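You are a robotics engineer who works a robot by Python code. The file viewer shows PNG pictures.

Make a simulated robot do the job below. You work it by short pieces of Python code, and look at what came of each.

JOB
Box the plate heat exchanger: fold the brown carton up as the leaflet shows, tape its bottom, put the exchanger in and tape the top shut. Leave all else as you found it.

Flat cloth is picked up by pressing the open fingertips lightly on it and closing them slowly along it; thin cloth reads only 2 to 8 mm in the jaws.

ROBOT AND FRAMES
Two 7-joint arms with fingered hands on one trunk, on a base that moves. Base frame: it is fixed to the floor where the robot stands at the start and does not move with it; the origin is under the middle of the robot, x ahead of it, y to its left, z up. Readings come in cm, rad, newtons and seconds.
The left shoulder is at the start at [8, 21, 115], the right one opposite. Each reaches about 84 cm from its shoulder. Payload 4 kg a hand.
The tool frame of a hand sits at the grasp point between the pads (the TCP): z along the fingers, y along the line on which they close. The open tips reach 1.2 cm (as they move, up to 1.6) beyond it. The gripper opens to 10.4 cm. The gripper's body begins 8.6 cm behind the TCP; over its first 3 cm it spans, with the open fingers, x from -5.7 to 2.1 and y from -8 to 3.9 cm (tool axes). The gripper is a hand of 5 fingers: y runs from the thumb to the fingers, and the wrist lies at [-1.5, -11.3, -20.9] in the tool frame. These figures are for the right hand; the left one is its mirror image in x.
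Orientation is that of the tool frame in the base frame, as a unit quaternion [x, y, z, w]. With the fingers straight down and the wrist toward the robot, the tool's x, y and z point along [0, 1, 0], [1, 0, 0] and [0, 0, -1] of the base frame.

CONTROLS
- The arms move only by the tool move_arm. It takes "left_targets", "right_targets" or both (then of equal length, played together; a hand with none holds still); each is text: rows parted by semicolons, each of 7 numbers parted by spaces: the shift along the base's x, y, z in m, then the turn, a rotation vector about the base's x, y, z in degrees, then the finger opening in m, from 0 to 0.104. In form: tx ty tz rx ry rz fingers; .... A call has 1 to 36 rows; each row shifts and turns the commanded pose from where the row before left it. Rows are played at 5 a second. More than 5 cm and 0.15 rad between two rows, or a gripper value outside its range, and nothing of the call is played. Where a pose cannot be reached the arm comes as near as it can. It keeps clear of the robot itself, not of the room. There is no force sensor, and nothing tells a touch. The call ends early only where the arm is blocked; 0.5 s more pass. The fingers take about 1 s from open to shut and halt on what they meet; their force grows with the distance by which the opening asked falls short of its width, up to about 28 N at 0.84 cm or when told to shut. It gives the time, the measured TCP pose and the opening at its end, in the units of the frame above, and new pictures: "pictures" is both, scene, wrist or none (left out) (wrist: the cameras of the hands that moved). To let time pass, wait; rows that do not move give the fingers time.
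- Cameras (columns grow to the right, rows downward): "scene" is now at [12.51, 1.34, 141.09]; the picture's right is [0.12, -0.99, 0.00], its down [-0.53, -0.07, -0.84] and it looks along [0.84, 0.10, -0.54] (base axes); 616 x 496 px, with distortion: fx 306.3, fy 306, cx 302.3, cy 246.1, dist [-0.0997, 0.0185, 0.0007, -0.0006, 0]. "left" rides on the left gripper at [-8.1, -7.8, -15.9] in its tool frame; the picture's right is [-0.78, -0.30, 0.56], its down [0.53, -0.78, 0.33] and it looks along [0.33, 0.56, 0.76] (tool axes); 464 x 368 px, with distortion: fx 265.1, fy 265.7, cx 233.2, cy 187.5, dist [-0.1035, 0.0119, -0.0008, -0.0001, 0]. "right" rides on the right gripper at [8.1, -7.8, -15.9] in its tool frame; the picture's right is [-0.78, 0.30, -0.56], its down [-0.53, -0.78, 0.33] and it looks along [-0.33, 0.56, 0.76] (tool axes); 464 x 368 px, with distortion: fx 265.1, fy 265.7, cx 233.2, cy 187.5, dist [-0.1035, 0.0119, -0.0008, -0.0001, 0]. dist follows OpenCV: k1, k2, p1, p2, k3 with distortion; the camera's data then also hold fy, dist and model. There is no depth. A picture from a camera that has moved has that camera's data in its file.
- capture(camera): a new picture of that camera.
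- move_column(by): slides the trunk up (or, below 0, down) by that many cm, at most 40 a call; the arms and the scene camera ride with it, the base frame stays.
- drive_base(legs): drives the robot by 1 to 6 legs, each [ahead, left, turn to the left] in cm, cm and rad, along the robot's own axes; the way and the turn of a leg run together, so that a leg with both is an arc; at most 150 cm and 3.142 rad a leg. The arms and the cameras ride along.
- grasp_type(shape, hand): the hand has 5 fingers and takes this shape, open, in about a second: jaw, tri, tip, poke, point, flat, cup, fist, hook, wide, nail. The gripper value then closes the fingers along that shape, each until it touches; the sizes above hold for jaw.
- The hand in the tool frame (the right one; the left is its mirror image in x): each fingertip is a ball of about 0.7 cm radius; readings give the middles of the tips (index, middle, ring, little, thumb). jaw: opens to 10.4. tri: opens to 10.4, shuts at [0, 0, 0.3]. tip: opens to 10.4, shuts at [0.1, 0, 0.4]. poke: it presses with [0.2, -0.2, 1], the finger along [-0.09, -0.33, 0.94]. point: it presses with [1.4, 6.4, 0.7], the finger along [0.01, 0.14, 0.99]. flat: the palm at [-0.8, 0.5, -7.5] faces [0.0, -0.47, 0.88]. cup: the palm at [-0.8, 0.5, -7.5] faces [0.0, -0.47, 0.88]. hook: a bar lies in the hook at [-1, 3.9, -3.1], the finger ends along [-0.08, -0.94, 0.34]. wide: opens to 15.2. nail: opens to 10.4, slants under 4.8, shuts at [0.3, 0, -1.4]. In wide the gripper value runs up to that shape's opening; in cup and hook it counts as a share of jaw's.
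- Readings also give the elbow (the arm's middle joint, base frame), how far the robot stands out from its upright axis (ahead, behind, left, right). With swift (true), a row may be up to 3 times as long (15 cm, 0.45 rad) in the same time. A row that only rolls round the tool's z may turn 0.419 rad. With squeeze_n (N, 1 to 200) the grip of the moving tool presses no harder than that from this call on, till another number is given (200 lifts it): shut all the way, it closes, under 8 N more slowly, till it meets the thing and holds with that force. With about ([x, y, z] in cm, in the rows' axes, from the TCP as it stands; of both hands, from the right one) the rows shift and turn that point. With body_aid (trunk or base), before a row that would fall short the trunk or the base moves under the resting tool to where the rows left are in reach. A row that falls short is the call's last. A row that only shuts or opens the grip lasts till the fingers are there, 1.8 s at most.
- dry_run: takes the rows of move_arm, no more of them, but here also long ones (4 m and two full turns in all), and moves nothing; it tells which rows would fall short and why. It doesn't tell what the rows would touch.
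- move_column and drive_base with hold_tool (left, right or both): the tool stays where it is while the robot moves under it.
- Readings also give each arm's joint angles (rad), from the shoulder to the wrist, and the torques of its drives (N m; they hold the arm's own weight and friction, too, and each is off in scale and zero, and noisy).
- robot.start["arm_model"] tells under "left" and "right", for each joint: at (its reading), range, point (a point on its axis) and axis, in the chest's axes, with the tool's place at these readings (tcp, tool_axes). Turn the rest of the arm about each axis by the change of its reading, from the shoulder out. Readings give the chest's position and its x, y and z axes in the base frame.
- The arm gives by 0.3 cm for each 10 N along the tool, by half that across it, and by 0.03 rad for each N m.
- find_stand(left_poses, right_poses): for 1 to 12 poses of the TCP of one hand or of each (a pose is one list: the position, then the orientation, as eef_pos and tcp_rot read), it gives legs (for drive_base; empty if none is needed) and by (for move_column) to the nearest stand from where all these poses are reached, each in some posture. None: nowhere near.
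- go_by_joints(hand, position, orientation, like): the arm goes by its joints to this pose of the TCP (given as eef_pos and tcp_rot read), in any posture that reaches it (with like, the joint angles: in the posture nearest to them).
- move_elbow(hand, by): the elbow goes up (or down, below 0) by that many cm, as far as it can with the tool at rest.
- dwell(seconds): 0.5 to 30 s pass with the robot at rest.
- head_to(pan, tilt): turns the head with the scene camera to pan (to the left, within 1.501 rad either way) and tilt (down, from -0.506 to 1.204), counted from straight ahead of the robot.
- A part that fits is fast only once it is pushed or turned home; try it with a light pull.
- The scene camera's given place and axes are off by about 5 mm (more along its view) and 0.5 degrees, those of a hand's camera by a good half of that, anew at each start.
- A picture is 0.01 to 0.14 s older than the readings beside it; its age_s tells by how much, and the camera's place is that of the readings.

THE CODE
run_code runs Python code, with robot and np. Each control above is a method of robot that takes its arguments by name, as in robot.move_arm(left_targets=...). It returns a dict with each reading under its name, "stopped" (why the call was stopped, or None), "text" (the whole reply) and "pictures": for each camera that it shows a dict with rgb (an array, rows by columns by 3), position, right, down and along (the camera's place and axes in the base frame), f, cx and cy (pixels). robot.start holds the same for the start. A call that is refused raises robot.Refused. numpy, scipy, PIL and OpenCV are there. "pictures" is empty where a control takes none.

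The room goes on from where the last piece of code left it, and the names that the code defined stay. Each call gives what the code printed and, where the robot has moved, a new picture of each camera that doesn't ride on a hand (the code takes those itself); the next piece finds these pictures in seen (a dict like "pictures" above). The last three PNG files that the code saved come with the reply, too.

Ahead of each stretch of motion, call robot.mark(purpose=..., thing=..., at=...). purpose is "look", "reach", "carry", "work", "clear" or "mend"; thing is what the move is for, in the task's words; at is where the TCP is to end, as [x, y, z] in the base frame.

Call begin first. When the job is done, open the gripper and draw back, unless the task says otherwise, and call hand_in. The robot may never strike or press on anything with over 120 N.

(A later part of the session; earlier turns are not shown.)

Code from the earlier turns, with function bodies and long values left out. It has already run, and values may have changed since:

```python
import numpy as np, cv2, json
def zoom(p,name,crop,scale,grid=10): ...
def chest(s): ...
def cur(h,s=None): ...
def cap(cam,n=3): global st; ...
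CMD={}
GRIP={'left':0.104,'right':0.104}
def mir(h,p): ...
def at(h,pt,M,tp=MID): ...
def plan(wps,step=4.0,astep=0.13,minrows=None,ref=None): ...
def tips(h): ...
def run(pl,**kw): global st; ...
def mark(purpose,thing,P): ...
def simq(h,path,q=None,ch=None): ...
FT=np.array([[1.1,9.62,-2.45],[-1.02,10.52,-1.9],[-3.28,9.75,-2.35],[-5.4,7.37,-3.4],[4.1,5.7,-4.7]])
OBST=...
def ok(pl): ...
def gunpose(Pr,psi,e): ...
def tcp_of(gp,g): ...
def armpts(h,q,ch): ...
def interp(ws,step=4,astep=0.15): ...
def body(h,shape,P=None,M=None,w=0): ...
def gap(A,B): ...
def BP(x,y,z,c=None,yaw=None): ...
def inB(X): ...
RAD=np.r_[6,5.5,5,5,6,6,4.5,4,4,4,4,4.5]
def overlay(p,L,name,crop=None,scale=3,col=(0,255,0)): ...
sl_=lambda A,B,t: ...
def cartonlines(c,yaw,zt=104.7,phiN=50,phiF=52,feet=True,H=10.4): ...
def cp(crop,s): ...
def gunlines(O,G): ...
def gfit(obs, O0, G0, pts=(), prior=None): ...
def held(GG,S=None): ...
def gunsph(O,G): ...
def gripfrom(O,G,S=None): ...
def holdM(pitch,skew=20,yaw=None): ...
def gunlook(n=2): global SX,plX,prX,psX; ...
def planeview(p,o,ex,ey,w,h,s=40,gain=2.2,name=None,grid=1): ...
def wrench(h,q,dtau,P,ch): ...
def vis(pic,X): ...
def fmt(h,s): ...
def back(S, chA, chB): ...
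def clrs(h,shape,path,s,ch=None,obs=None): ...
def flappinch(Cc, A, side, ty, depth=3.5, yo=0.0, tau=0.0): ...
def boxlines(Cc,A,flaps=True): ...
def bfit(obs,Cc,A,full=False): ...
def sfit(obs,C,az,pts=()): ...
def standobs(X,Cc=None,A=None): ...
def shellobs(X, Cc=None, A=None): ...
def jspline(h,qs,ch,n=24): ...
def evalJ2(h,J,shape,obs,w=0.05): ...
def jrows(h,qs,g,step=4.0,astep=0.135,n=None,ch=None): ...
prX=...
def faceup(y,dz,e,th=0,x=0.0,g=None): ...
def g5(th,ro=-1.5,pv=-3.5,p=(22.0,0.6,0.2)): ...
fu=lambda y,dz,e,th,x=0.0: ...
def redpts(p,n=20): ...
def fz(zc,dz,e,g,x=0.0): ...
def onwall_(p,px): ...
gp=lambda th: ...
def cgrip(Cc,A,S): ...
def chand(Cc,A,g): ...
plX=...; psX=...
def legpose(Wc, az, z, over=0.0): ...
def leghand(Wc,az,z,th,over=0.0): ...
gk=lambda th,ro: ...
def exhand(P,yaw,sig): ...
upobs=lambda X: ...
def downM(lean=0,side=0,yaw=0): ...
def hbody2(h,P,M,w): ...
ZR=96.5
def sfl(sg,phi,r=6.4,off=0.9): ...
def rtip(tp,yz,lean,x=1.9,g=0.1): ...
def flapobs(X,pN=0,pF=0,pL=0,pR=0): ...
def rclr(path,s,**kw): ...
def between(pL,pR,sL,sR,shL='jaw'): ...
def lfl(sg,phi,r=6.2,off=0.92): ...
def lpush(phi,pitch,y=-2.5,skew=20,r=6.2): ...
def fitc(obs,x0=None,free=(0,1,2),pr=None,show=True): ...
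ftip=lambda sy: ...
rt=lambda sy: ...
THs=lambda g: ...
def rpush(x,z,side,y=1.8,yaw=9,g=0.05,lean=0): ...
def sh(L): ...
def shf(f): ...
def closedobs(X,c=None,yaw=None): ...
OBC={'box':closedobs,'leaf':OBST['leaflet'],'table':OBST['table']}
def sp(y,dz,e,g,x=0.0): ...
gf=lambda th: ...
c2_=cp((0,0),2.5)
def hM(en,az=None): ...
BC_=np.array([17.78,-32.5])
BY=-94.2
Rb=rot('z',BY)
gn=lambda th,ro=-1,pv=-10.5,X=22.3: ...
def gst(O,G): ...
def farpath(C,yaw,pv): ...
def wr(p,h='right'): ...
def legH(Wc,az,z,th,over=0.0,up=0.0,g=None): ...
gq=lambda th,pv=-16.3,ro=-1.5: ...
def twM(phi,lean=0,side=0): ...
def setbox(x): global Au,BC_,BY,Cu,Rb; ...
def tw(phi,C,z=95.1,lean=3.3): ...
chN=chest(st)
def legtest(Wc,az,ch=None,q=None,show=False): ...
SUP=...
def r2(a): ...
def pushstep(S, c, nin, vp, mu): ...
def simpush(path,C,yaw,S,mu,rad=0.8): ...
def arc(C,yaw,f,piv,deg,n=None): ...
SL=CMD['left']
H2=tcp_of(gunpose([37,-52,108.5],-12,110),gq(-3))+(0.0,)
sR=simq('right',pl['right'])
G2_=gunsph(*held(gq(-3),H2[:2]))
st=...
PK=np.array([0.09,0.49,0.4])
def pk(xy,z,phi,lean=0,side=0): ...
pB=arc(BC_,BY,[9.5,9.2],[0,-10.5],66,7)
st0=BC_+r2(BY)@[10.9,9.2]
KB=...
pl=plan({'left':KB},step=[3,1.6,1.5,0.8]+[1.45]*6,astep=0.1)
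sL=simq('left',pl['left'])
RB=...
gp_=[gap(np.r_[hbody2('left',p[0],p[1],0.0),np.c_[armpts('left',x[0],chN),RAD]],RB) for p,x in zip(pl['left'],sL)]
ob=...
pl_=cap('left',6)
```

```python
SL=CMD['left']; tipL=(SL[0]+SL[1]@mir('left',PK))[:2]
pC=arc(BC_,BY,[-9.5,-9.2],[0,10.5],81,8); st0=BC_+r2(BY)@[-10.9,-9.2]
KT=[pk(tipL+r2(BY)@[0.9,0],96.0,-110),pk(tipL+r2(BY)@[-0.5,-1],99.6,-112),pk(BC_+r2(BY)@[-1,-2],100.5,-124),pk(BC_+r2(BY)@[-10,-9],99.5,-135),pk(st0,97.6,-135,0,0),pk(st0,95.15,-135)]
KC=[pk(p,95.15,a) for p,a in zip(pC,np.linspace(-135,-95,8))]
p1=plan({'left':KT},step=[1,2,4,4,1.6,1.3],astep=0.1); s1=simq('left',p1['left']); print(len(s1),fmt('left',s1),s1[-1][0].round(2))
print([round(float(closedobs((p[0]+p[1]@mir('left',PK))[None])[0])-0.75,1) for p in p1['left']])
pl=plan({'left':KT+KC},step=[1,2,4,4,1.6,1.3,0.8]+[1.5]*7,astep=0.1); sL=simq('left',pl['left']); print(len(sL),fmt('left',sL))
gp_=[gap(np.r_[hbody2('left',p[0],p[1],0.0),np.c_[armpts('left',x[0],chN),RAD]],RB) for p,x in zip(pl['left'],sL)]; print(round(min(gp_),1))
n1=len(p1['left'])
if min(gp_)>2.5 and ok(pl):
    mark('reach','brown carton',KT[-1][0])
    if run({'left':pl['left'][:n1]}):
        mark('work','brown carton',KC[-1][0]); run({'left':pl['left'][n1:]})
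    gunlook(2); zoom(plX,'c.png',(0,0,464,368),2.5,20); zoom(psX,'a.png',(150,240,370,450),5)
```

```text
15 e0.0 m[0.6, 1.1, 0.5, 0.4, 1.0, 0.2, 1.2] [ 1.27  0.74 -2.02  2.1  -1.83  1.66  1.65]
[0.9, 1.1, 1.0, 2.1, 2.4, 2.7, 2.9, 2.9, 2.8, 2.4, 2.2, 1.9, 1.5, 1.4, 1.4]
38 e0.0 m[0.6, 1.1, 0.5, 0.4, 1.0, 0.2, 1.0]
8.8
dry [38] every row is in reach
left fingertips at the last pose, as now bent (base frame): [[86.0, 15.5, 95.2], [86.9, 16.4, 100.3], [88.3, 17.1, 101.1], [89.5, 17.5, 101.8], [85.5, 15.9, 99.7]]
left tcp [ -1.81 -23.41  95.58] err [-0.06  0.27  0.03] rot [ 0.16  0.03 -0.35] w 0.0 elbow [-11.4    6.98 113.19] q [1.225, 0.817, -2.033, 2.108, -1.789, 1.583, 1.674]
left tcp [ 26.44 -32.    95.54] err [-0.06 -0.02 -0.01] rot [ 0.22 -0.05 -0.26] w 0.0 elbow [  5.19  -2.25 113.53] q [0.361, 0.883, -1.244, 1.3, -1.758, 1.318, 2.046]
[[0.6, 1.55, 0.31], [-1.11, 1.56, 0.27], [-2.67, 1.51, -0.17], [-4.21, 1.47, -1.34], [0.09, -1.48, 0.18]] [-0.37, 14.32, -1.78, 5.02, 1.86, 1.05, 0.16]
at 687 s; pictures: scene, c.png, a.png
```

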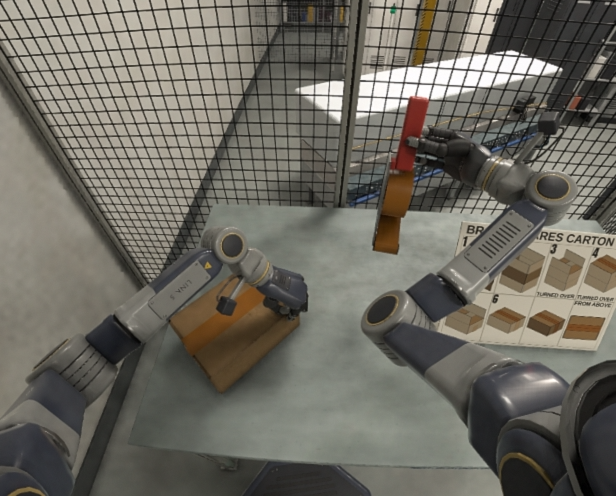

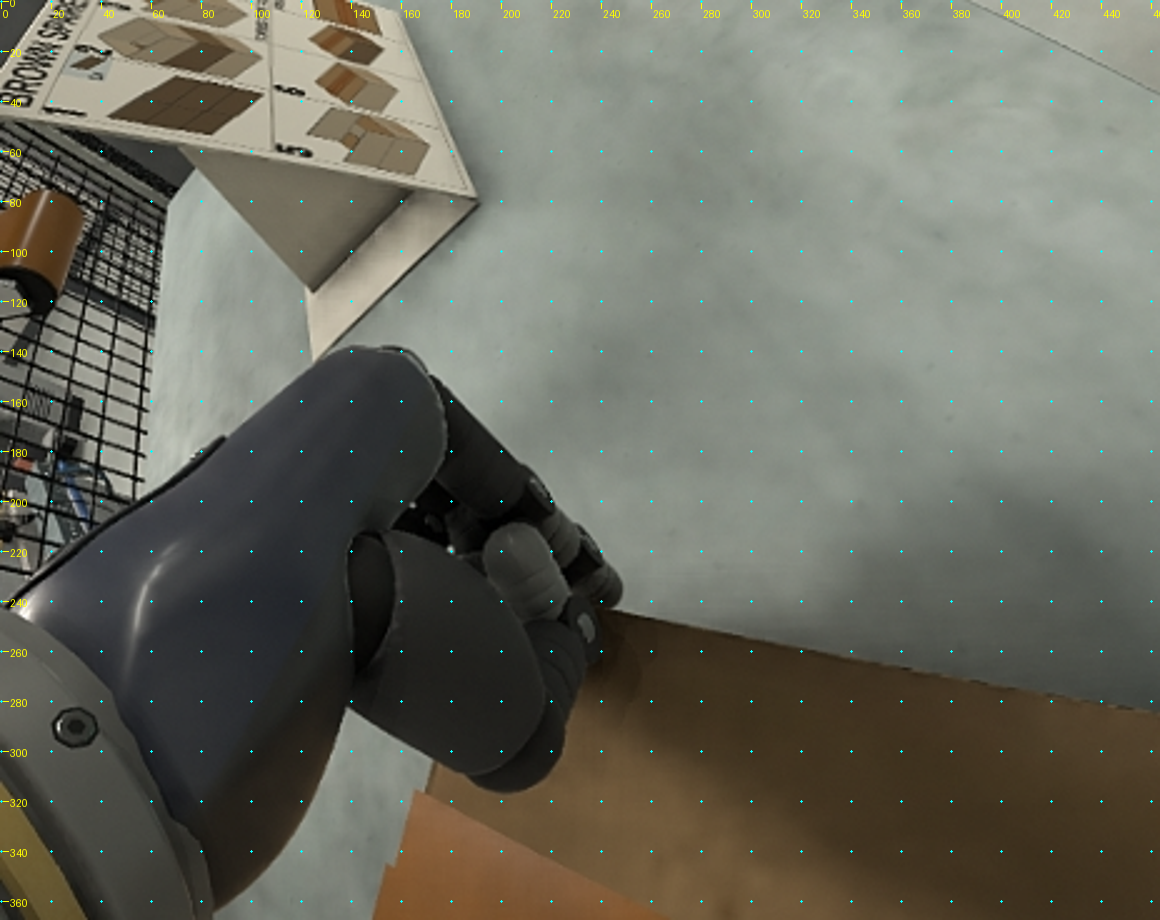

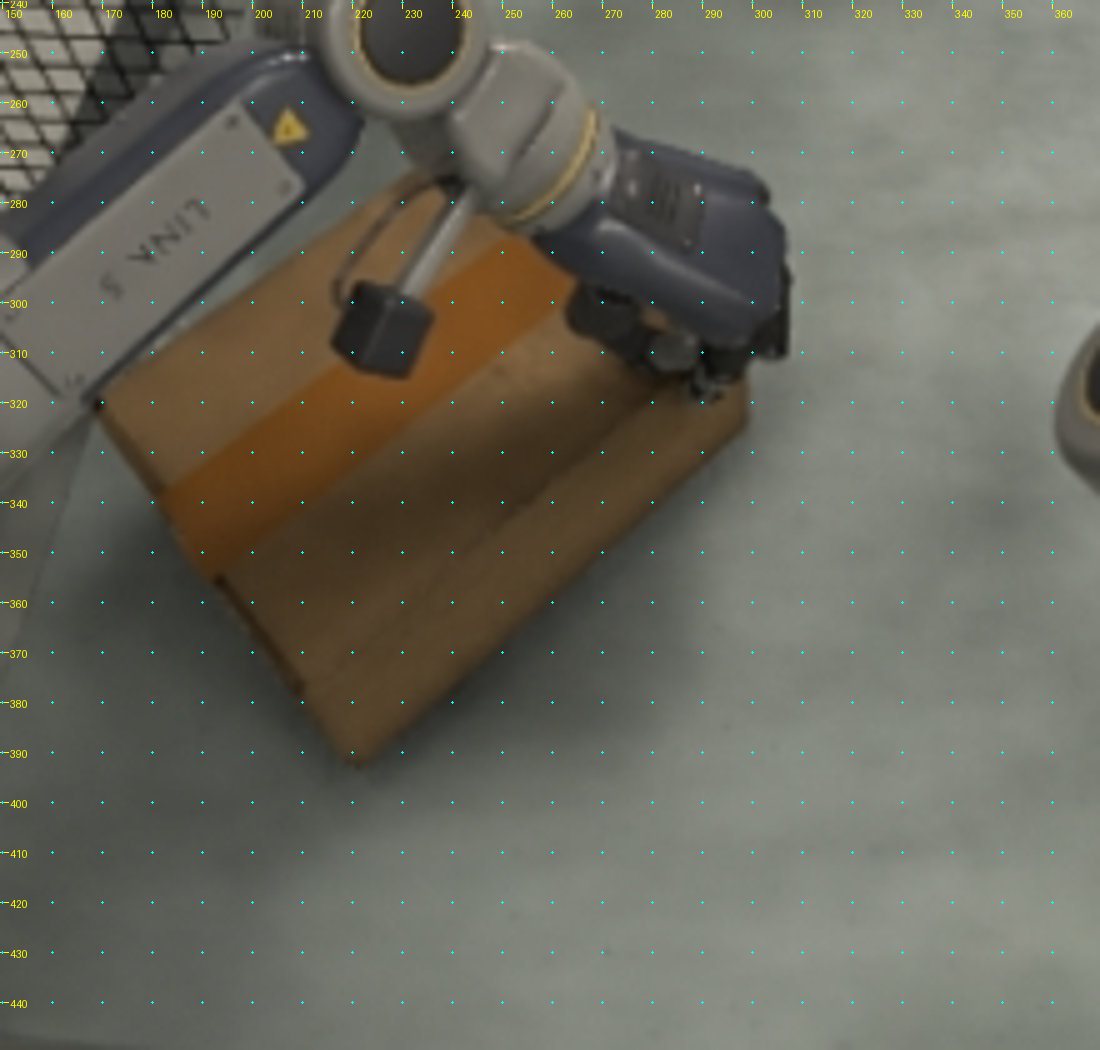

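```python
ob=[(psX,168.2,321,(8.7,12.1,ZR)),(psX,209.5,378.5,(-8.7,12.1,ZR)),(psX,221,393.5,(-8.7,12.1,86.2)),(psX,299.5,324,(-8.7,-12.1,86.2)),(plX,166,316,(-2.4,-12.1,96.7)),(plX,156,346,(0,-12.2,96.7))]
setbox(fitc(ob,[26.6,-20.1,46]))
azF=BY-90; nF=-Rb[:2,1]; WF=BC_+nF*12.15; print(WF,azF)
qR=np.array(st['right_joint angles']); SR=cur('right'); print(np.round(legtest(WF,azF,show=True),1))
qL=np.array(st['left_joint angles']); SL=CMD['left']
def flatp(xy,z,az,pitch=14): return at('left',np.r_[xy,z],holdM(pitch,0,az))
for az in (-90,-75,-60):
    LP=flatp(BP(0,-1.5,0)[:2],96.1,az); s=simq('left',interp([SL[:2],(LP[0]+[0,0,5],LP[1]),LP]),qL); print(az,fmt('left',s),s[-1][0].round(2),s[-1][2].round(0),inB(LP[0]).round(1),[inB(LP[0]+LP[1]@mir('left',t)).round(1).tolist() for t in FT])
```

```text
fit [ 26.28 -19.51  47.27] res [[-0.61, -0.12], [0.04, 0.07], [0.02, 0.05], [0.09, 0.04], [-0.12, -0.13], [-0.09, 0.08]]
[ 35.2  -27.75] -42.733171352037246
e0.0 m[0.8, 1.4, 1.4, 0.7, 2.2, 0.5, 1.7] e0.0 m[0.9, 1.5, 1.2, 0.8, 2.5, 1.0, 1.6] [-0.56  0.69  1.32  1.16  0.3  -0.99  1.42] [  6. -43. 109.] min|q5| 0.77
[ 0.   0.8  3.   8.5 14.7  4.4]
-90 e0.0 m[1.1, 1.3, 1.3, 0.9, 1.1, 0.4, 1.1] [ 0.77  0.84 -1.13  0.92 -1.51  1.57  1.38] [ -2.   3. 112.] [ 6.5  5.9 91.7] [[-0.7, 0.7, 96.4], [0.0, -1.5, 96.1], [2.2, -2.6, 96.3], [5.5, -2.4, 96.8], [0.5, 5.9, 97.6]]
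-75 e0.0 m[0.8, 1.3, 1.3, 1.1, 1.1, 0.5, 1.0] [ 1.04  0.66 -1.19  1.24 -1.64  1.45  1.62] [ -9.   2. 109.] [ 4.3  7.3 91.7] [[-1.3, 0.5, 96.4], [0.0, -1.5, 96.1], [2.4, -2.0, 96.3], [5.5, -0.9, 96.8], [-1.5, 5.8, 97.6]]
-60 e0.0 m[0.5, 1.4, 1.2, 0.9, 1.0, 0.6, 0.9] [ 1.35  0.46 -1.33  1.51 -1.84  1.35  1.83] [-15.  -3. 106.] [ 1.9  8.1 91.7] [[-1.7, 0.1, 96.4], [0.0, -1.5, 96.1], [2.4, -1.4, 96.3], [5.2, 0.5, 96.8], [-3.3, 5.1, 97.6]]
at 687 s; pictures: none, as the robot has not moved
```

```python
tipL=(SL[0]+SL[1]@mir('left',PK))[:2]; LP=flatp(BP(0,-1.5,0)[:2],96.1,-78); LHv=(np.r_[LP[0][:2],100.0],sl_(SL[1],LP[1],0.7))
KL=[pk(tipL+r2(BY)@[-0.9,0],96.2,-95),pk(tipL+r2(BY)@[0.5,0.8],99.8,-93),LHv+(0.104,)]
G0=tcp_of(gunpose(np.r_[WF+nF*5.0,104],azF+6,116),gq(-2))+(0.0,); SR=CMD['right']
KR=[(SR[0]*(1-t)+G0[0]*t,sl_(SR[1],G0[1],t),0.0) for t in (0.1,0.4,1)]
pl=plan({'left':KL,'right':KR},step=[1.0,2,3],astep=0.09); sL=simq('left',pl['left']); sR=simq('right',pl['right']); print(len(sL),fmt('left',sL),fmt('right',sR),sR[-1][2].round(0))
def armgap(pl,sL,sR,shL,th=0): return np.round([gap(np.r_[body('left','flat',*l[:2]) if shL=='flat' else hbody2('left',l[0],l[1],0.0),np.c_[armpts('left',a[0],chN),RAD]],np.r_[body('right','jaw',*r[:2],0.02),np.c_[armpts('right',b[0],chN),RAD],gunsph(*held(gq(th),r[:2]))]) for l,r,a,b in zip(pl['left'],pl['right'],sL,sR)],1)
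ag=armgap(pl,sL,sR,'jaw'); print(ag,armgap(pl,sL,sR,'flat')[-1]); o=clrs('right','jaw',pl['right'],sR,obs=OBC)
print([round(float(closedobs((p[0]+p[1]@mir('left',PK))[None])[0])-0.75,1) for p in pl['left']])
if ag.min()>2.5 and ok(pl):
    mark('carry','tape gun',G0[0])
    if run(pl):
        st=robot.grasp_type(shape='flat',hand='left'); GRIP['left']=0.104
        gunlook(3); O_,G_=held(gq(-2)); overlay(prX,gunlines(O_,G_),'b.png',scale=2); overlay(psX,gunlines(O_,G_)+cartonlines(BC_,BY,96.5,90,90,False)[:1],'a.png',(150,100,450,410),3.5); zoom(plX,'c.png',(0,0,464,368),2.5,20)
```

```text
12 e0.0 m[0.9, 1.2, 1.3, 1.1, 1.1, 0.4, 0.9] e0.0 m[1.0, 1.3, 1.5, 0.7, 2.1, 0.3, 1.8] [  1. -41. 108.]
[12.8 11.9 11.5 10.8  9.7  9.4  9.6 10.3 11.5 13.2 15.4 18.1] 13.8
right {'box': (19.5, 4), 'leaf': (12.5, 0), 'table': (16.1, 9), 'gun': (290.7, 11)}
[0.6, 0.9, 0.8, 1.6, 2.3, 2.3, 2.3, 2.3, 2.3, 2.2, 2.2, 2.1]
dry [12, 12] every row is in reach
left fingertips at the last pose, as now bent (base frame): [[76.6, 34.1, 99.8], [76.9, 35.8, 104.6], [78.1, 37.0, 105.4], [79.0, 37.7, 106.0], [75.6, 35.0, 104.0]]
right fingertips at the last pose, as now bent (base frame): [[108.8, 17.8, 124.0], [108.3, 17.9, 122.3], [107.7, 17.8, 120.8], [107.0, 16.8, 119.3], [105.7, 18.5, 124.3]]
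left tcp [ 24.32 -11.06 100.05] err [-0.04  0.15  0.05] rot [-0.05 -0.06 -0.1 ] w 0.0 elbow [ -5.95   4.79 111.93] q [0.953, 0.834, -1.127, 1.372, -1.583, 1.602, 1.77]
right tcp [ 46.69 -37.47 123.72] err [-0.14  0.05  0.01] rot [-0.35 -0.2   0.18] w 1.81 elbow [  0.64 -40.5  108.63] q [-0.895, 0.663, 1.042, 1.834, 0.103, -0.855, 1.168]
[[0.7, 1.6, 0.38], [-1.11, 1.56, 0.27], [-2.67, 1.51, -0.17], [-4.25, 1.4, -1.24], [0.09, -1.48, 0.18]] [-0.44, 10.95, -3.07, 6.72, 1.0, 1.78, 0.18]
at 691 s; pictures: scene, b.png, a.png, c.png
```

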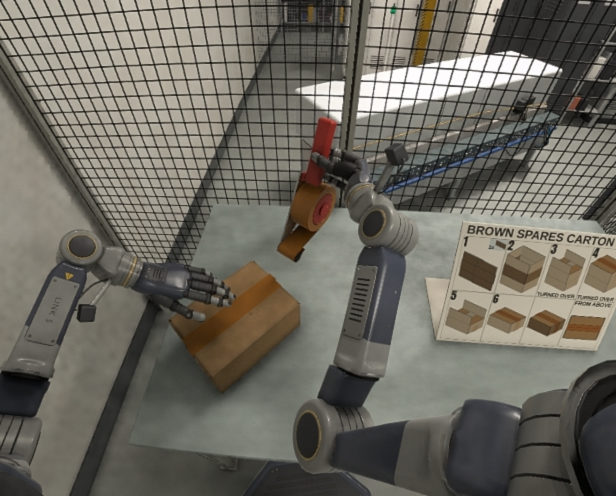

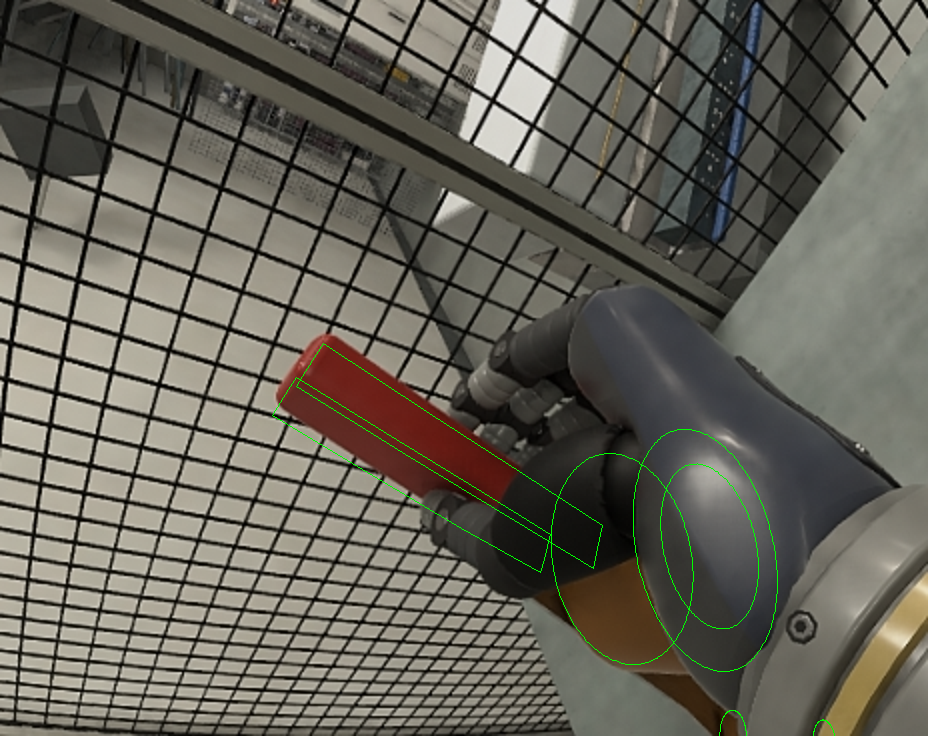

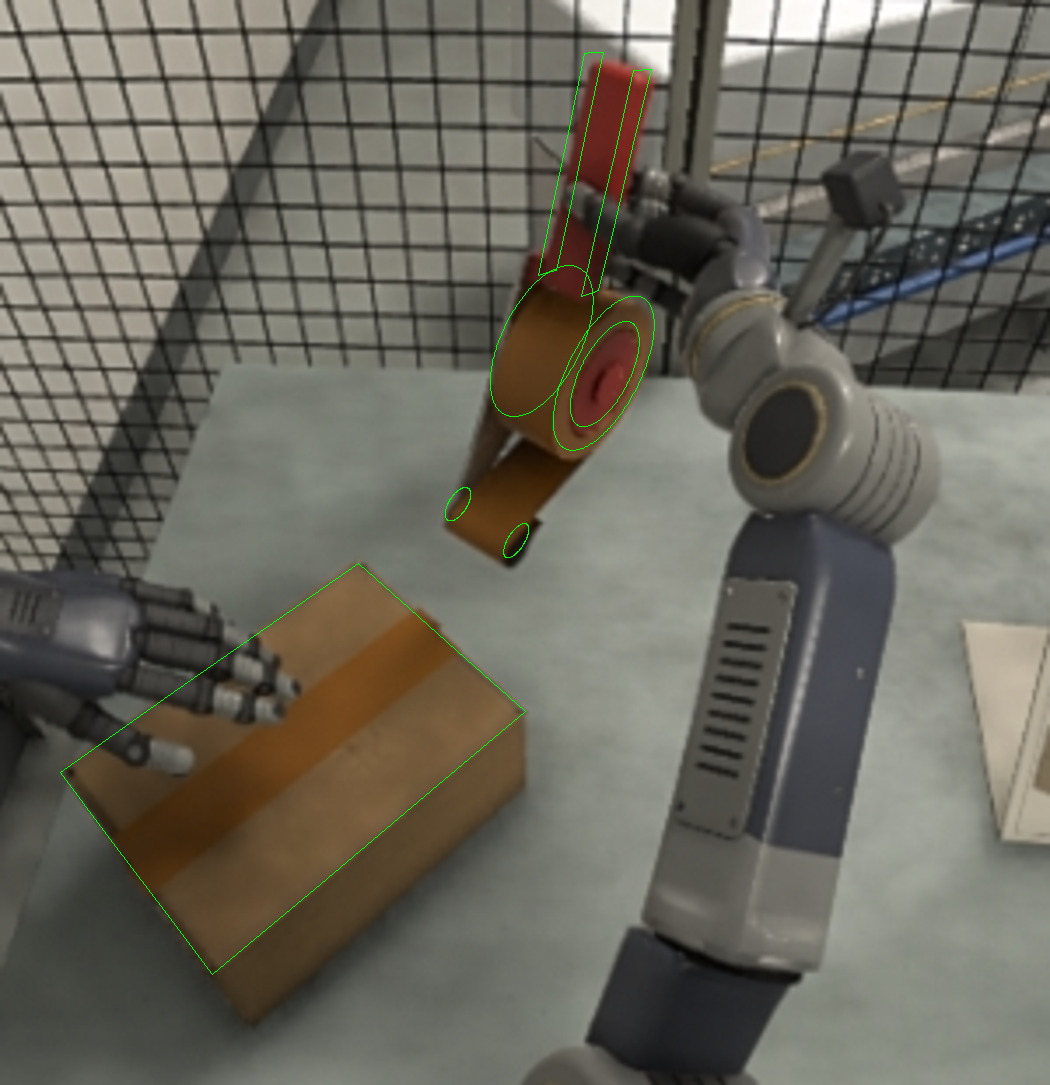

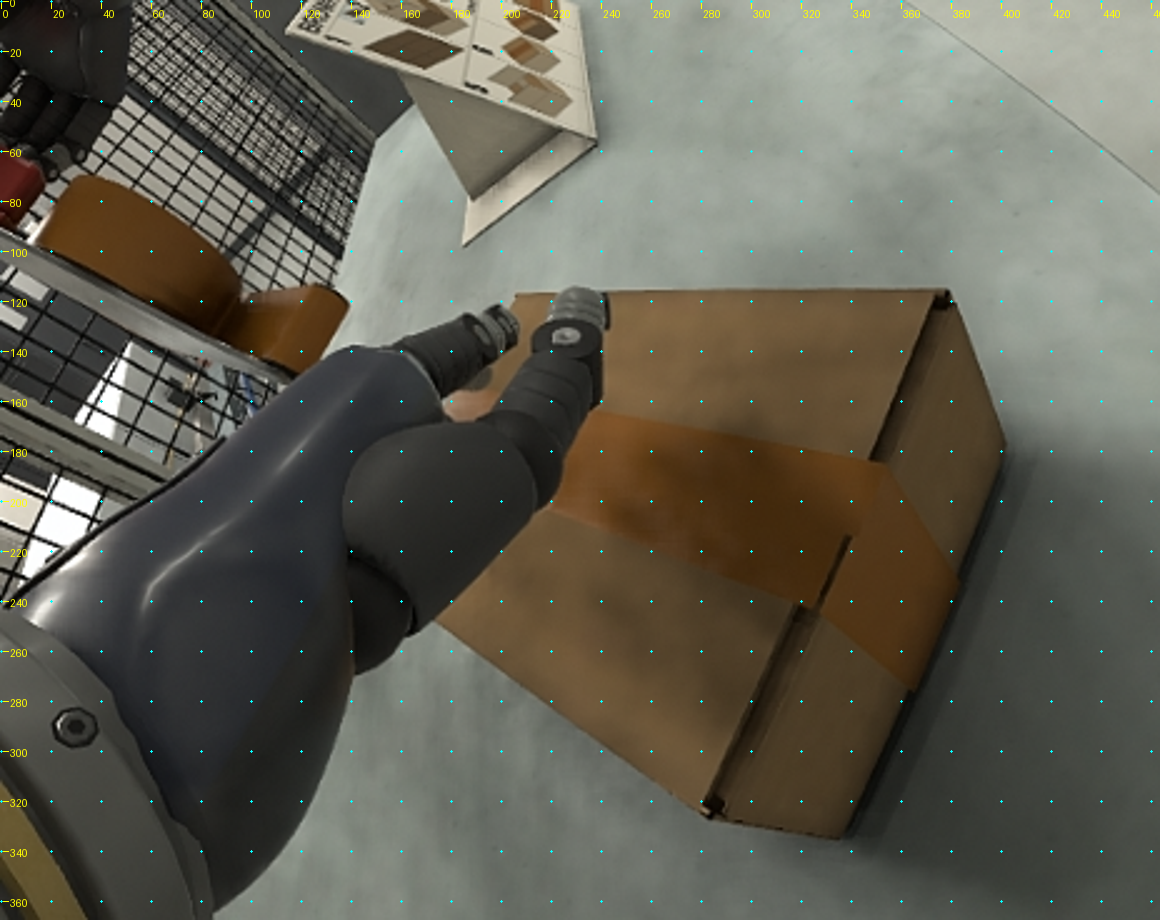

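```python
a35=cp((150,100),3.5)
ob=[(psX,*a35(361,561),(8.7,-12.1,ZR)),(psX,*a35(526,712),(-8.7,-12.1,ZR)),(psX,*a35(64,773),(8.7,12.1,ZR)),(psX,*a35(213,972),(-8.7,12.1,ZR)),(psX,*a35(252,1024),(-8.7,12.1,86.2)),(psX,*a35(526,784),(-8.7,-12.1,86.2)),
    (plX,379,116,(-8.7,12.1,ZR)),(plX,402,177,(-8.7,12.1,86.2)),(plX,283,326,(8.7,12.1,ZR)),(plX,335,335,(8.7,12.1,86.2)),(plX,206,117,(-8.7,-12.1,ZR))]
setbox(fitc(ob)); azF=BY-90; nF=-Rb[:2,1]; WF=BC_+nF*12.15
ob=[(prX,'handle',redpts(prX)),(psX,'handle',[a35(*x) for x in ((600,60),(640,69),(652,85),(634,165),(585,75),(570,150))]),
    (psX,'roller',[a35(*x) for x in ((447,525),(480,547),(510,566))]),(psX,'roll',[a35(*x) for x in ((492,375),(515,425),(570,458),(625,410),(655,320),(635,295),(520,305))]),
    (plX,'roller',[c2_(*x) for x in ((322,286),(345,300),(325,340))]),(plX,'roll',[c2_(*x) for x in ((90,176),(160,200),(225,252),(55,205))])]
Oh,Gh=gfit(ob,*held(gq(-2)),prior=0.05); g_=gripfrom(Oh,Gh); print(((tips('right')-Oh)@Gh).round(2).tolist())
overlay(psX,gunlines(Oh,Gh),'a.png',(260,105,360,275),6)
```

```text
fit [ 26.4  -19.6   46.88] res [[-0.02, -0.02], [0.16, -0.05], [-0.21, -0.26], [0.04, 0.11], [0.06, 0.17], [0.26, 0.09], [-0.09, -0.13], [-0.09, 0.07], [0.06, 0.24], [0.09, 0.28], [-0.23, -0.21]]
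O [ 38.01 -31.2  104.5 ] X [ 0.38 -0.27  0.89] Y [ 0.72 -0.52 -0.47] rms 1.4 max 5.3
grip [21.99  0.47 -0.03] rot vs nominal [ -2.7 -15.7  -4. ]
[[23.01, 1.89, 0.32], [21.23, 2.22, 0.28], [19.68, 2.49, -0.1], [18.07, 2.71, -1.11], [21.78, -1.0, 0.14]]
at 691 s; pictures: a.png
```

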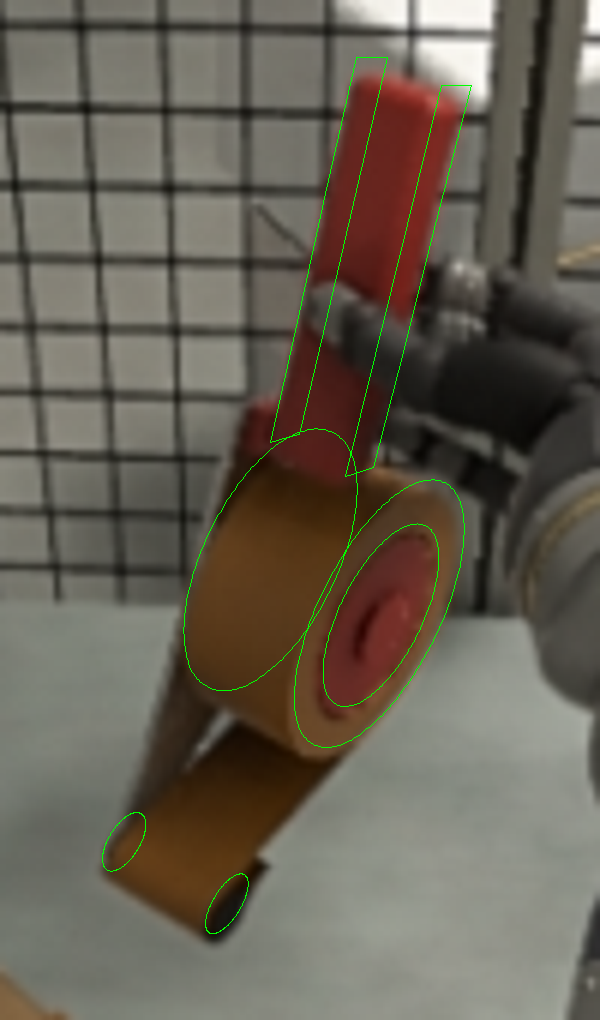

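```python
gq=lambda th,pv=-16.2,ro=-1.5: g5(th,ro,pv,(22.13,0.5,-0.25))
LP=flatp(BP(0,-1.5,0)[:2],96.1,-78)
K=[tcp_of(gunpose(np.r_[WF+nF*4.4,99.5],azF+2,130),gq(0))+(0.0,),tcp_of(gunpose(np.r_[WF+nF*4.0,95],azF,146),gq(2))+(0.0,),legH(WF,azF,91.4,2,-1.8,0.4)]
KL=[(LP[0]+[0,0,4.2],LP[1]),(LP[0]+[0,0,1.6],LP[1]),LP]
pl=plan({'right':K,'left':KL},step=[3,3,2],astep=0.085); sR=simq('right',pl['right']); sL=simq('left',pl['left']); n=len(sR); print(n,fmt('right',sR),sR[-1][0].round(2),fmt('left',sL))
Gs=[gunsph(*held(gq(t),p[:2])) for p,t in zip(pl['right'],np.linspace(-4,2,n))]
cl=[[round(float((f(g[:,:3])-g[:,3]).min()),1) for g in Gs] for f in (closedobs,OBST['table'],OBST['leaflet'])]; print(cl)
o=clrs('right','jaw',pl['right'],sR,obs=OBC); ag=armgap(pl,sL,sR,'flat'); print(ag.min())
if min(cl[0])>1 and min(o['leaf'])>4 and ag.min()>3 and ok(pl):
    mark('carry','tape gun',K[-1][0]); run(pl)
    gunlook(3); O_,G_=held(gq(2)); overlay(prX,gunlines(O_,G_),'b.png',(120,160,420,368),3.5); overlay(psX,gunlines(O_,G_),'a.png',(230,190,400,350),6); overlay(plX,gunlines(O_,G_),'c.png',scale=2)
    print([inB(t).round(2).tolist() for t in tips('left')],st['left_joint torques']); tR0=np.array(st['right_joint torques'])
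```

```text
12 e0.0 m[1.0, 1.5, 1.3, 0.8, 2.6, 1.1, 1.6] [-0.63  0.69  1.31  1.28  0.27 -0.92  1.35] e0.0 m[0.9, 1.4, 1.4, 1.2, 1.2, 0.4, 1.3]
[[6.2, 5.2, 4.3, 3.5, 2.9, 2.6, 2.6, 2.3, 2.3, 2.2, 2.0, 1.7], [15.7, 14.6, 13.4, 12.3, 11.1, 9.4, 7.5, 5.8, 4.2, 2.7, 1.3, 0.1], [28.4, 28.1, 27.8, 27.4, 26.1, 25.0, 24.2, 23.9, 24.0, 24.2, 24.5, 24.9]]
right {'box': (17.0, 11), 'leaf': (8.8, 11), 'table': (7.5, 11), 'gun': (291.4, 0)}
11.5
dry [12, 12] every row is in reach
left fingertips at the last pose, as now bent (base frame): [[80.6, 26.4, 96.3], [82.8, 27.1, 95.4], [84.0, 29.0, 95.5], [84.6, 32.3, 96.2], [75.6, 28.5, 97.5]]
right fingertips at the last pose, as now bent (base frame): [[116.1, 13.5, 98.9], [114.6, 14.0, 98.0], [113.1, 14.2, 97.3], [111.5, 13.8, 96.6], [114.2, 14.0, 101.3]]
right tcp [ 52.24 -44.1  100.04] err [-0.14  0.17  0.18] rot [-0.57 -0.59  0.15] w 1.82 elbow [  4.98 -41.71 108.83] q [-0.641, 0.682, 1.316, 1.29, 0.278, -0.918, 1.339]
left tcp [ 24.41 -11.17  92.07] err [-0.07  0.15  0.38] rot [-1.22 -0.53 -0.27] w 0.0 elbow [ -8.06   2.1  108.8 ] q [0.988, 0.689, -1.159, 1.196, -1.604, 1.484, 1.571]
[[0.67, 1.39, 0.25], [-1.11, 1.56, 0.27], [-2.72, 1.59, -0.11], [-4.2, 1.71, -1.18], [-0.1, -1.64, 0.2]] [-0.18, 12.31, -2.96, 6.58, 1.4, 0.49, 0.37]
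[[-1.21, 0.78, 97.09], [0.04, -1.47, 97.06], [2.39, -1.99, 97.06], [5.63, -1.13, 97.6], [-1.0, 6.08, 98.1]] [-0.6, 8.91, -0.26, 4.26, -0.25, -0.16, 0.03]
at 694 s; pictures: scene, b.png, a.png, c.png
```

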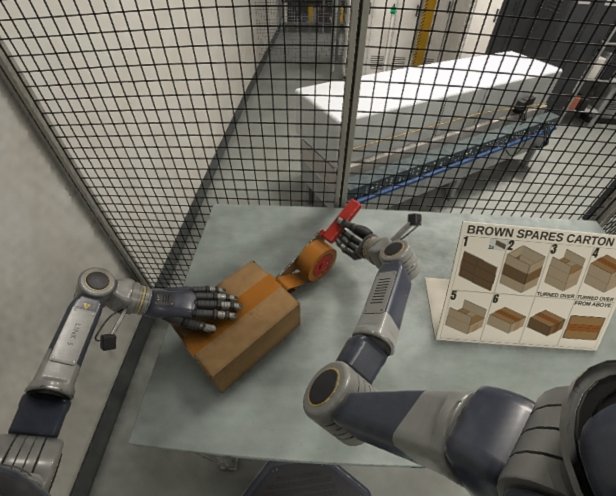

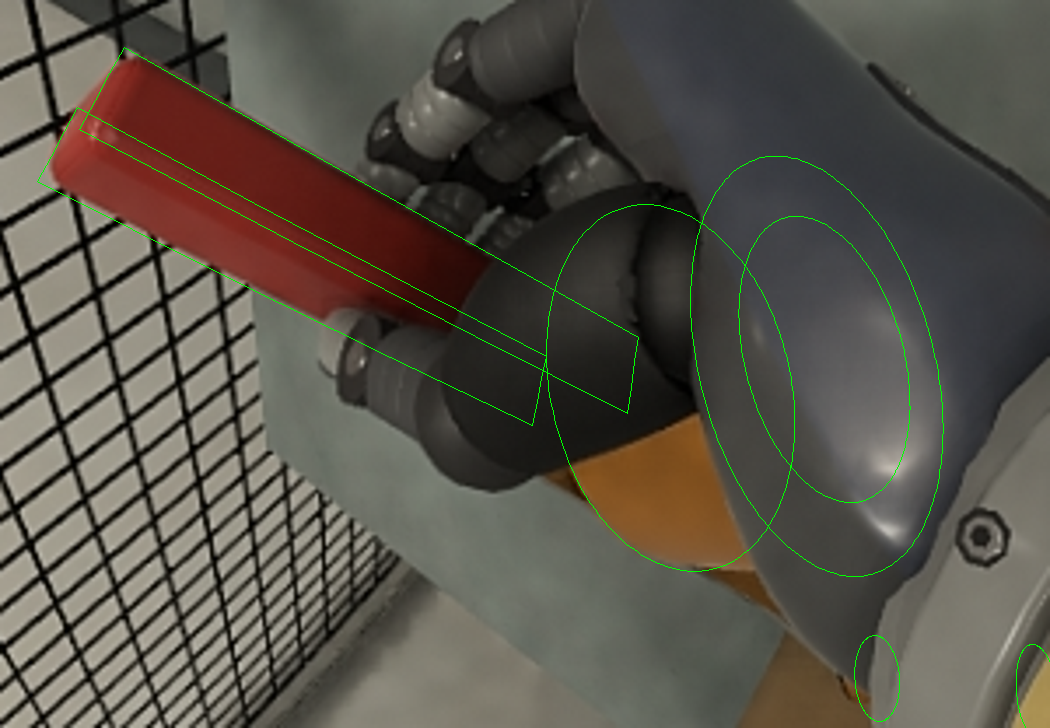

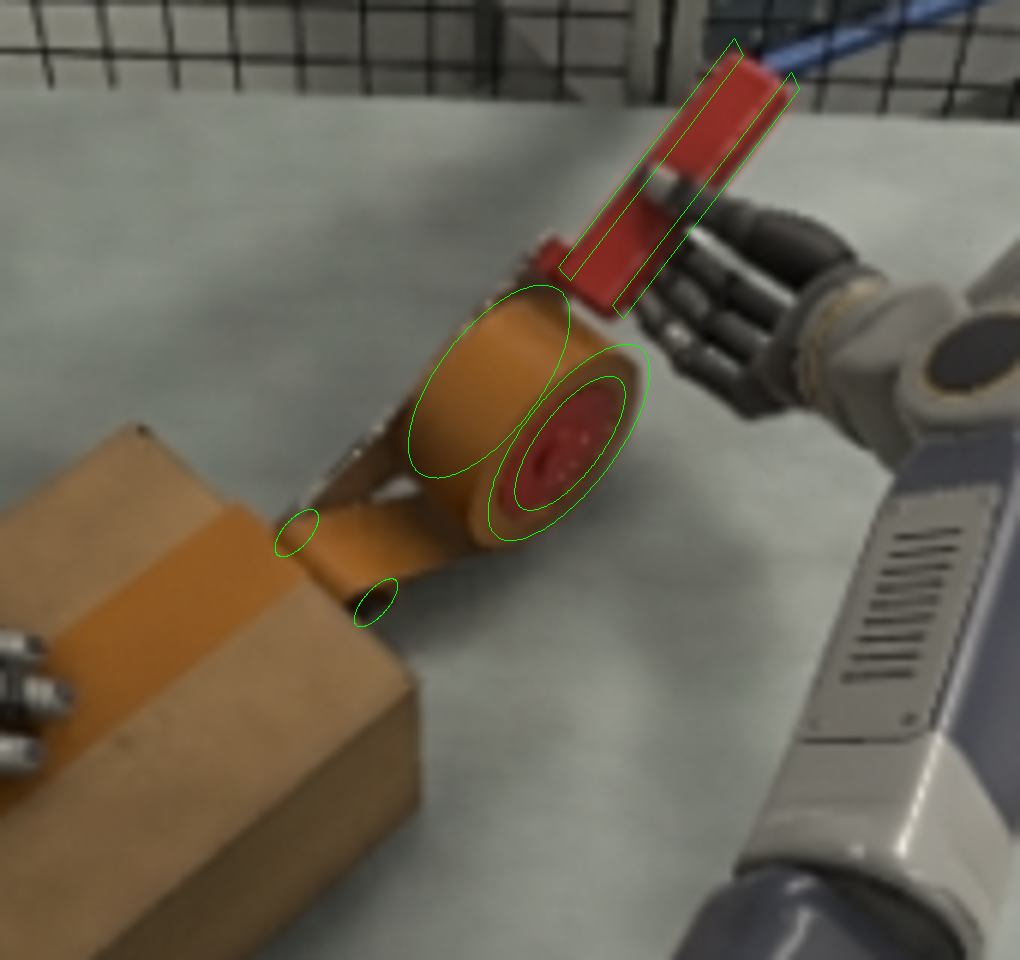

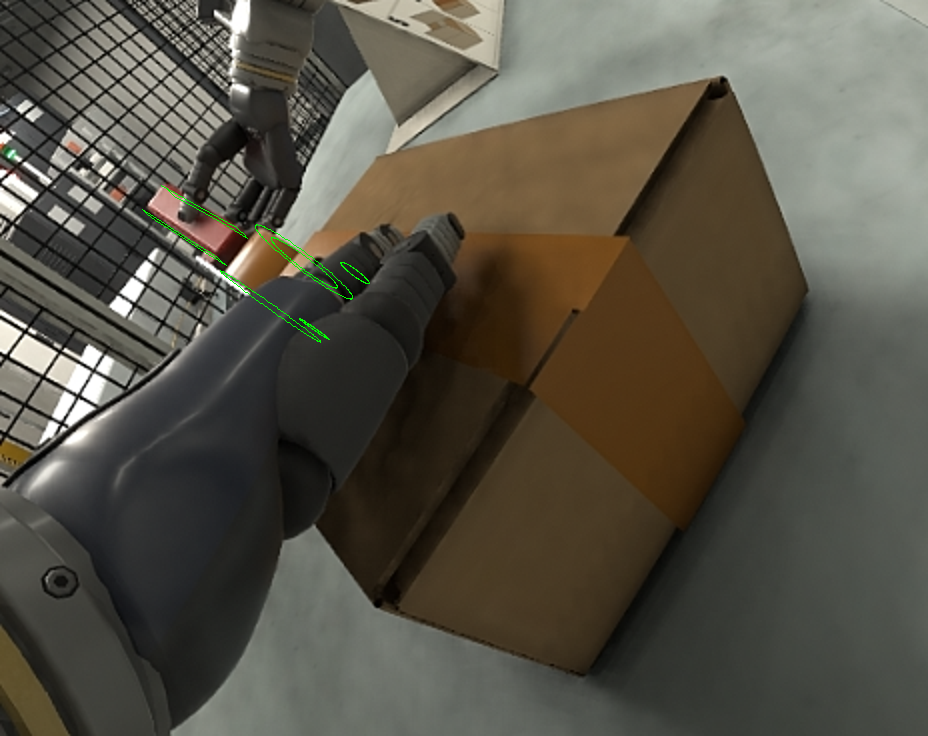

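```python
gst(*held(gq(2)))
K=[legH(WF,azF,91.4,0,-0.6,0.1),legH(WF,azF,91.4,-1,0.7)]
pl=plan({'right':K},step=[0.8,0.4],astep=0.05)
mark('work','tape on the second short wall',K[-1][0])
if ok(pl) and run(pl):
    gunlook(3); O_,G_=held(gq(-1)); gst(O_,G_); overlay(psX,gunlines(O_,G_)+cartonlines(BC_,BY,96.5,90,90,False)[:1],'a.png',(160,190,400,400),4.5); overlay(prX,gunlines(O_,G_),'b.png',(120,160,420,368),3.5); overlay(plX,cartonlines(BC_,BY,96.5,90,90,False),'c.png',scale=2)
    print([inB(t).round(2).tolist() for t in tips('left')],st['left_joint torques'])
    print('force',Rb.T@wrench('right',np.array(st['right_joint angles']),np.array(st['right_joint torques'])-tR0,O_,chest(st)))
```

```text
roller in box [ -0.03 -15.1   91.68] Z in box [ 1.  0. -0.] e 23.5
dry [6] every row is in reach
right fingertips at the last pose, as now bent (base frame): [[113.6, 14.4, 98.7], [112.4, 14.9, 97.6], [111.0, 15.1, 96.8], [109.4, 14.6, 95.9], [111.5, 15.1, 100.9]]
right tcp [ 50.77 -42.94 100.13] err [ 0.23 -0.38  0.67] rot [-0.1  -0.68 -0.78] w 1.85 elbow [  2.48 -41.86 108.19] q [-0.756, 0.627, 1.349, 1.354, 0.318, -0.848, 1.349]
[[0.51, 1.5, 0.3], [-1.11, 1.56, 0.27], [-2.72, 1.59, -0.11], [-4.33, 1.57, -1.21], [0.23, -1.55, 0.19]] [-5.46, 7.61, -2.8, 1.97, 0.56, -1.97, 0.11]
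roller in box [  0.22 -13.21  91.87] Z in box [ 1.   -0.01  0.01] e 23.2
[[-1.37, 0.74, 97.31], [-0.11, -1.41, 96.92], [2.26, -1.83, 97.04], [5.51, -1.16, 97.63], [-1.14, 6.03, 98.06]] [-0.85, 8.45, -0.33, 4.09, -0.59, -0.02, 0.1]
force [-2.52 10.27 -7.24]
at 696 s; pictures: scene, a.png, b.png, c.png
```

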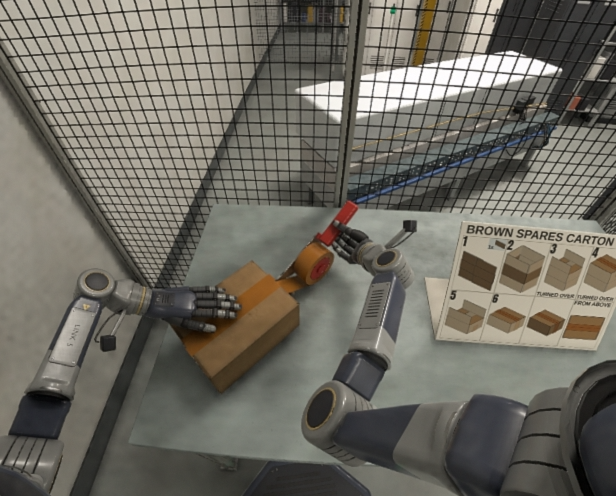

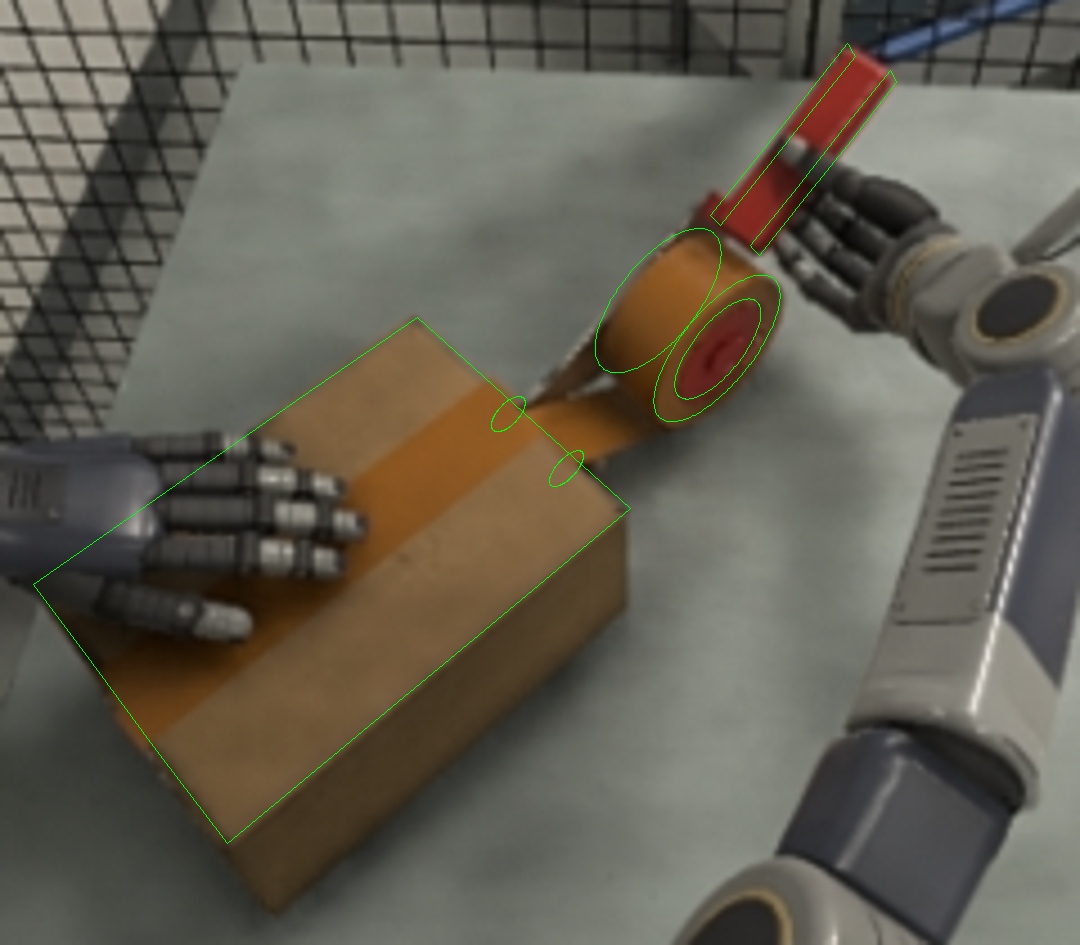

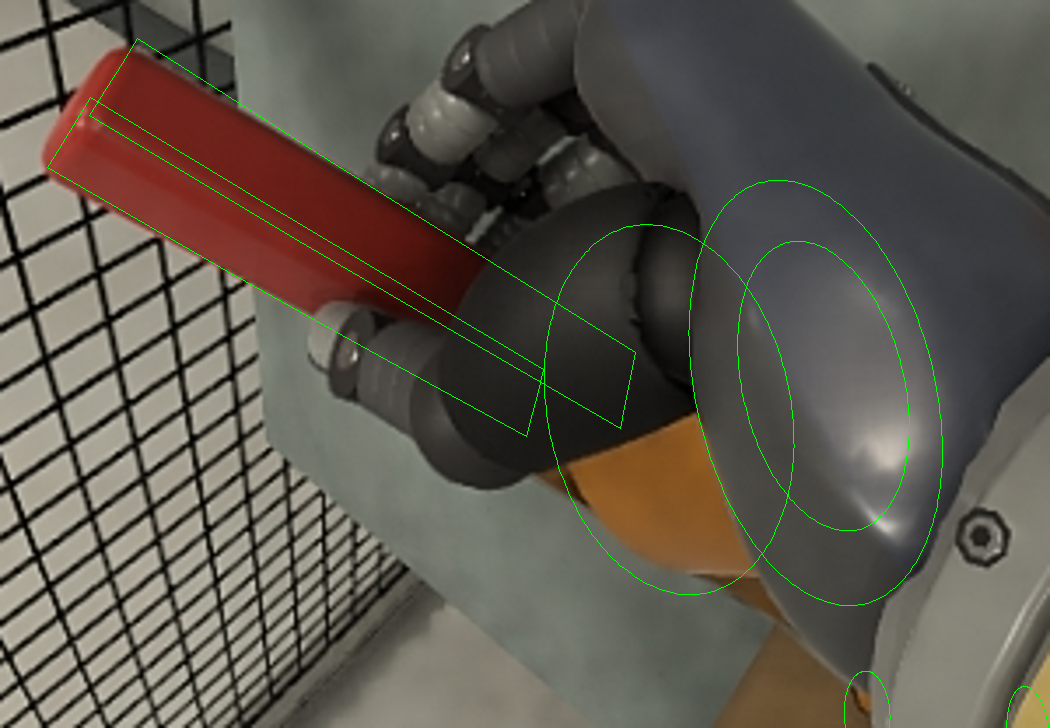

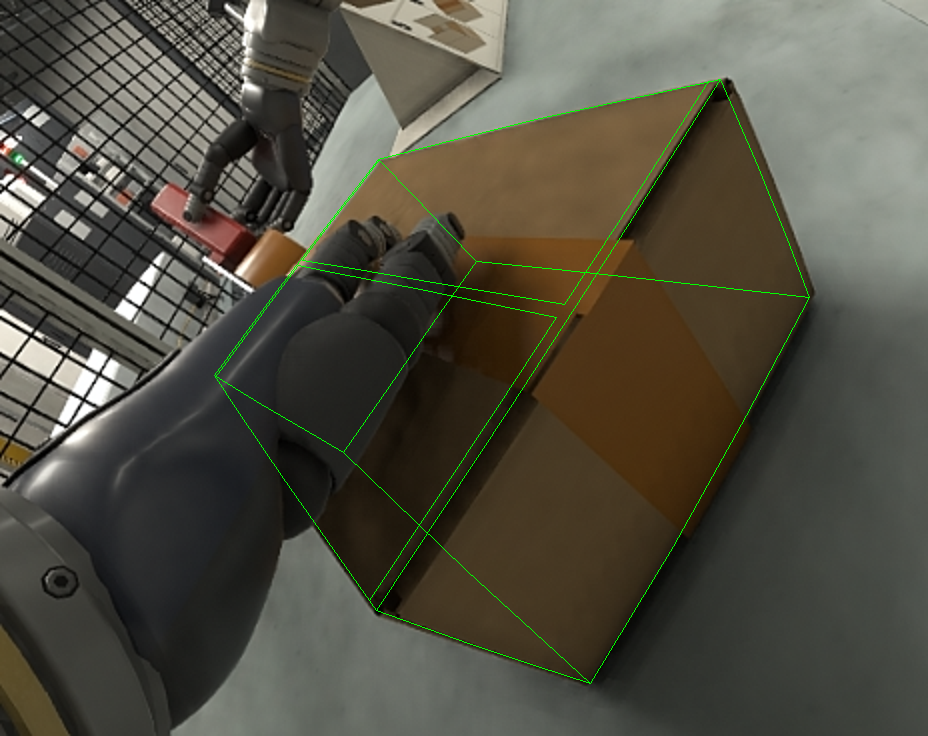

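```python
K=[legH(WF,azF,z,t,o) for z,t,o in zip((92.5,93.8,95.2),(-2,-3.5,-5),(0.75,0.8,0.8))]
pl=plan({'right':K},step=0.45,astep=0.04); s2=simq('right',pl['right']); print(len(s2),fmt('right',s2)); o=clrs('right','jaw',pl['right'],s2,obs=OBC)
if min(o['leaf'])>4 and ok(pl) and run(pl):
    gunlook(3); O_,G_=held(gq(-5)); gst(O_,G_); overlay(prX,gunlines(O_,G_),'b.png',(120,160,420,368),3.5); overlay(psX,gunlines(O_,G_),'a.png',(240,195,380,325),7); overlay(plX,cartonlines(BC_,BY,96.5,90,90,False),'c.png',scale=2)
    print('force',Rb.T@wrench('right',np.array(st['right_joint angles']),np.array(st['right_joint torques'])-tR0,O_,chest(st)))
```

```text
9 e0.0 m[1.1, 1.5, 1.2, 1.1, 2.6, 1.0, 1.6]
right {'box': (14.7, 0), 'leaf': (8.4, 8), 'table': (4.4, 8), 'gun': (300.0, 0)}
dry [9] every row is in reach
right fingertips at the last pose, as now bent (base frame): [[114.6, 14.0, 95.1], [113.2, 14.6, 94.5], [111.7, 14.9, 94.1], [109.8, 14.5, 93.6], [113.4, 14.3, 98.0]]
right tcp [ 51.98 -44.2   96.88] err [ 0.42 -0.68  0.59] rot [ 0.1  -0.39 -1.09] w 1.84 elbow [  6.34 -42.33 109.76] q [-0.576, 0.703, 1.351, 1.197, 0.286, -1.002, 1.428]
[[0.51, 1.5, 0.3], [-1.11, 1.56, 0.27], [-2.59, 1.52, -0.08], [-4.34, 1.47, -1.22], [0.42, -1.57, 0.21]] [-6.4, 8.04, -2.67, 0.06, 0.0, -2.84, -0.22]
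roller in box [  0.22 -13.39  95.71] Z in box [ 1.   -0.02  0.01] e 4.3
force [-1.13 13.76 -6.7 ]
at 698 s; pictures: scene, b.png, a.png, c.png
```

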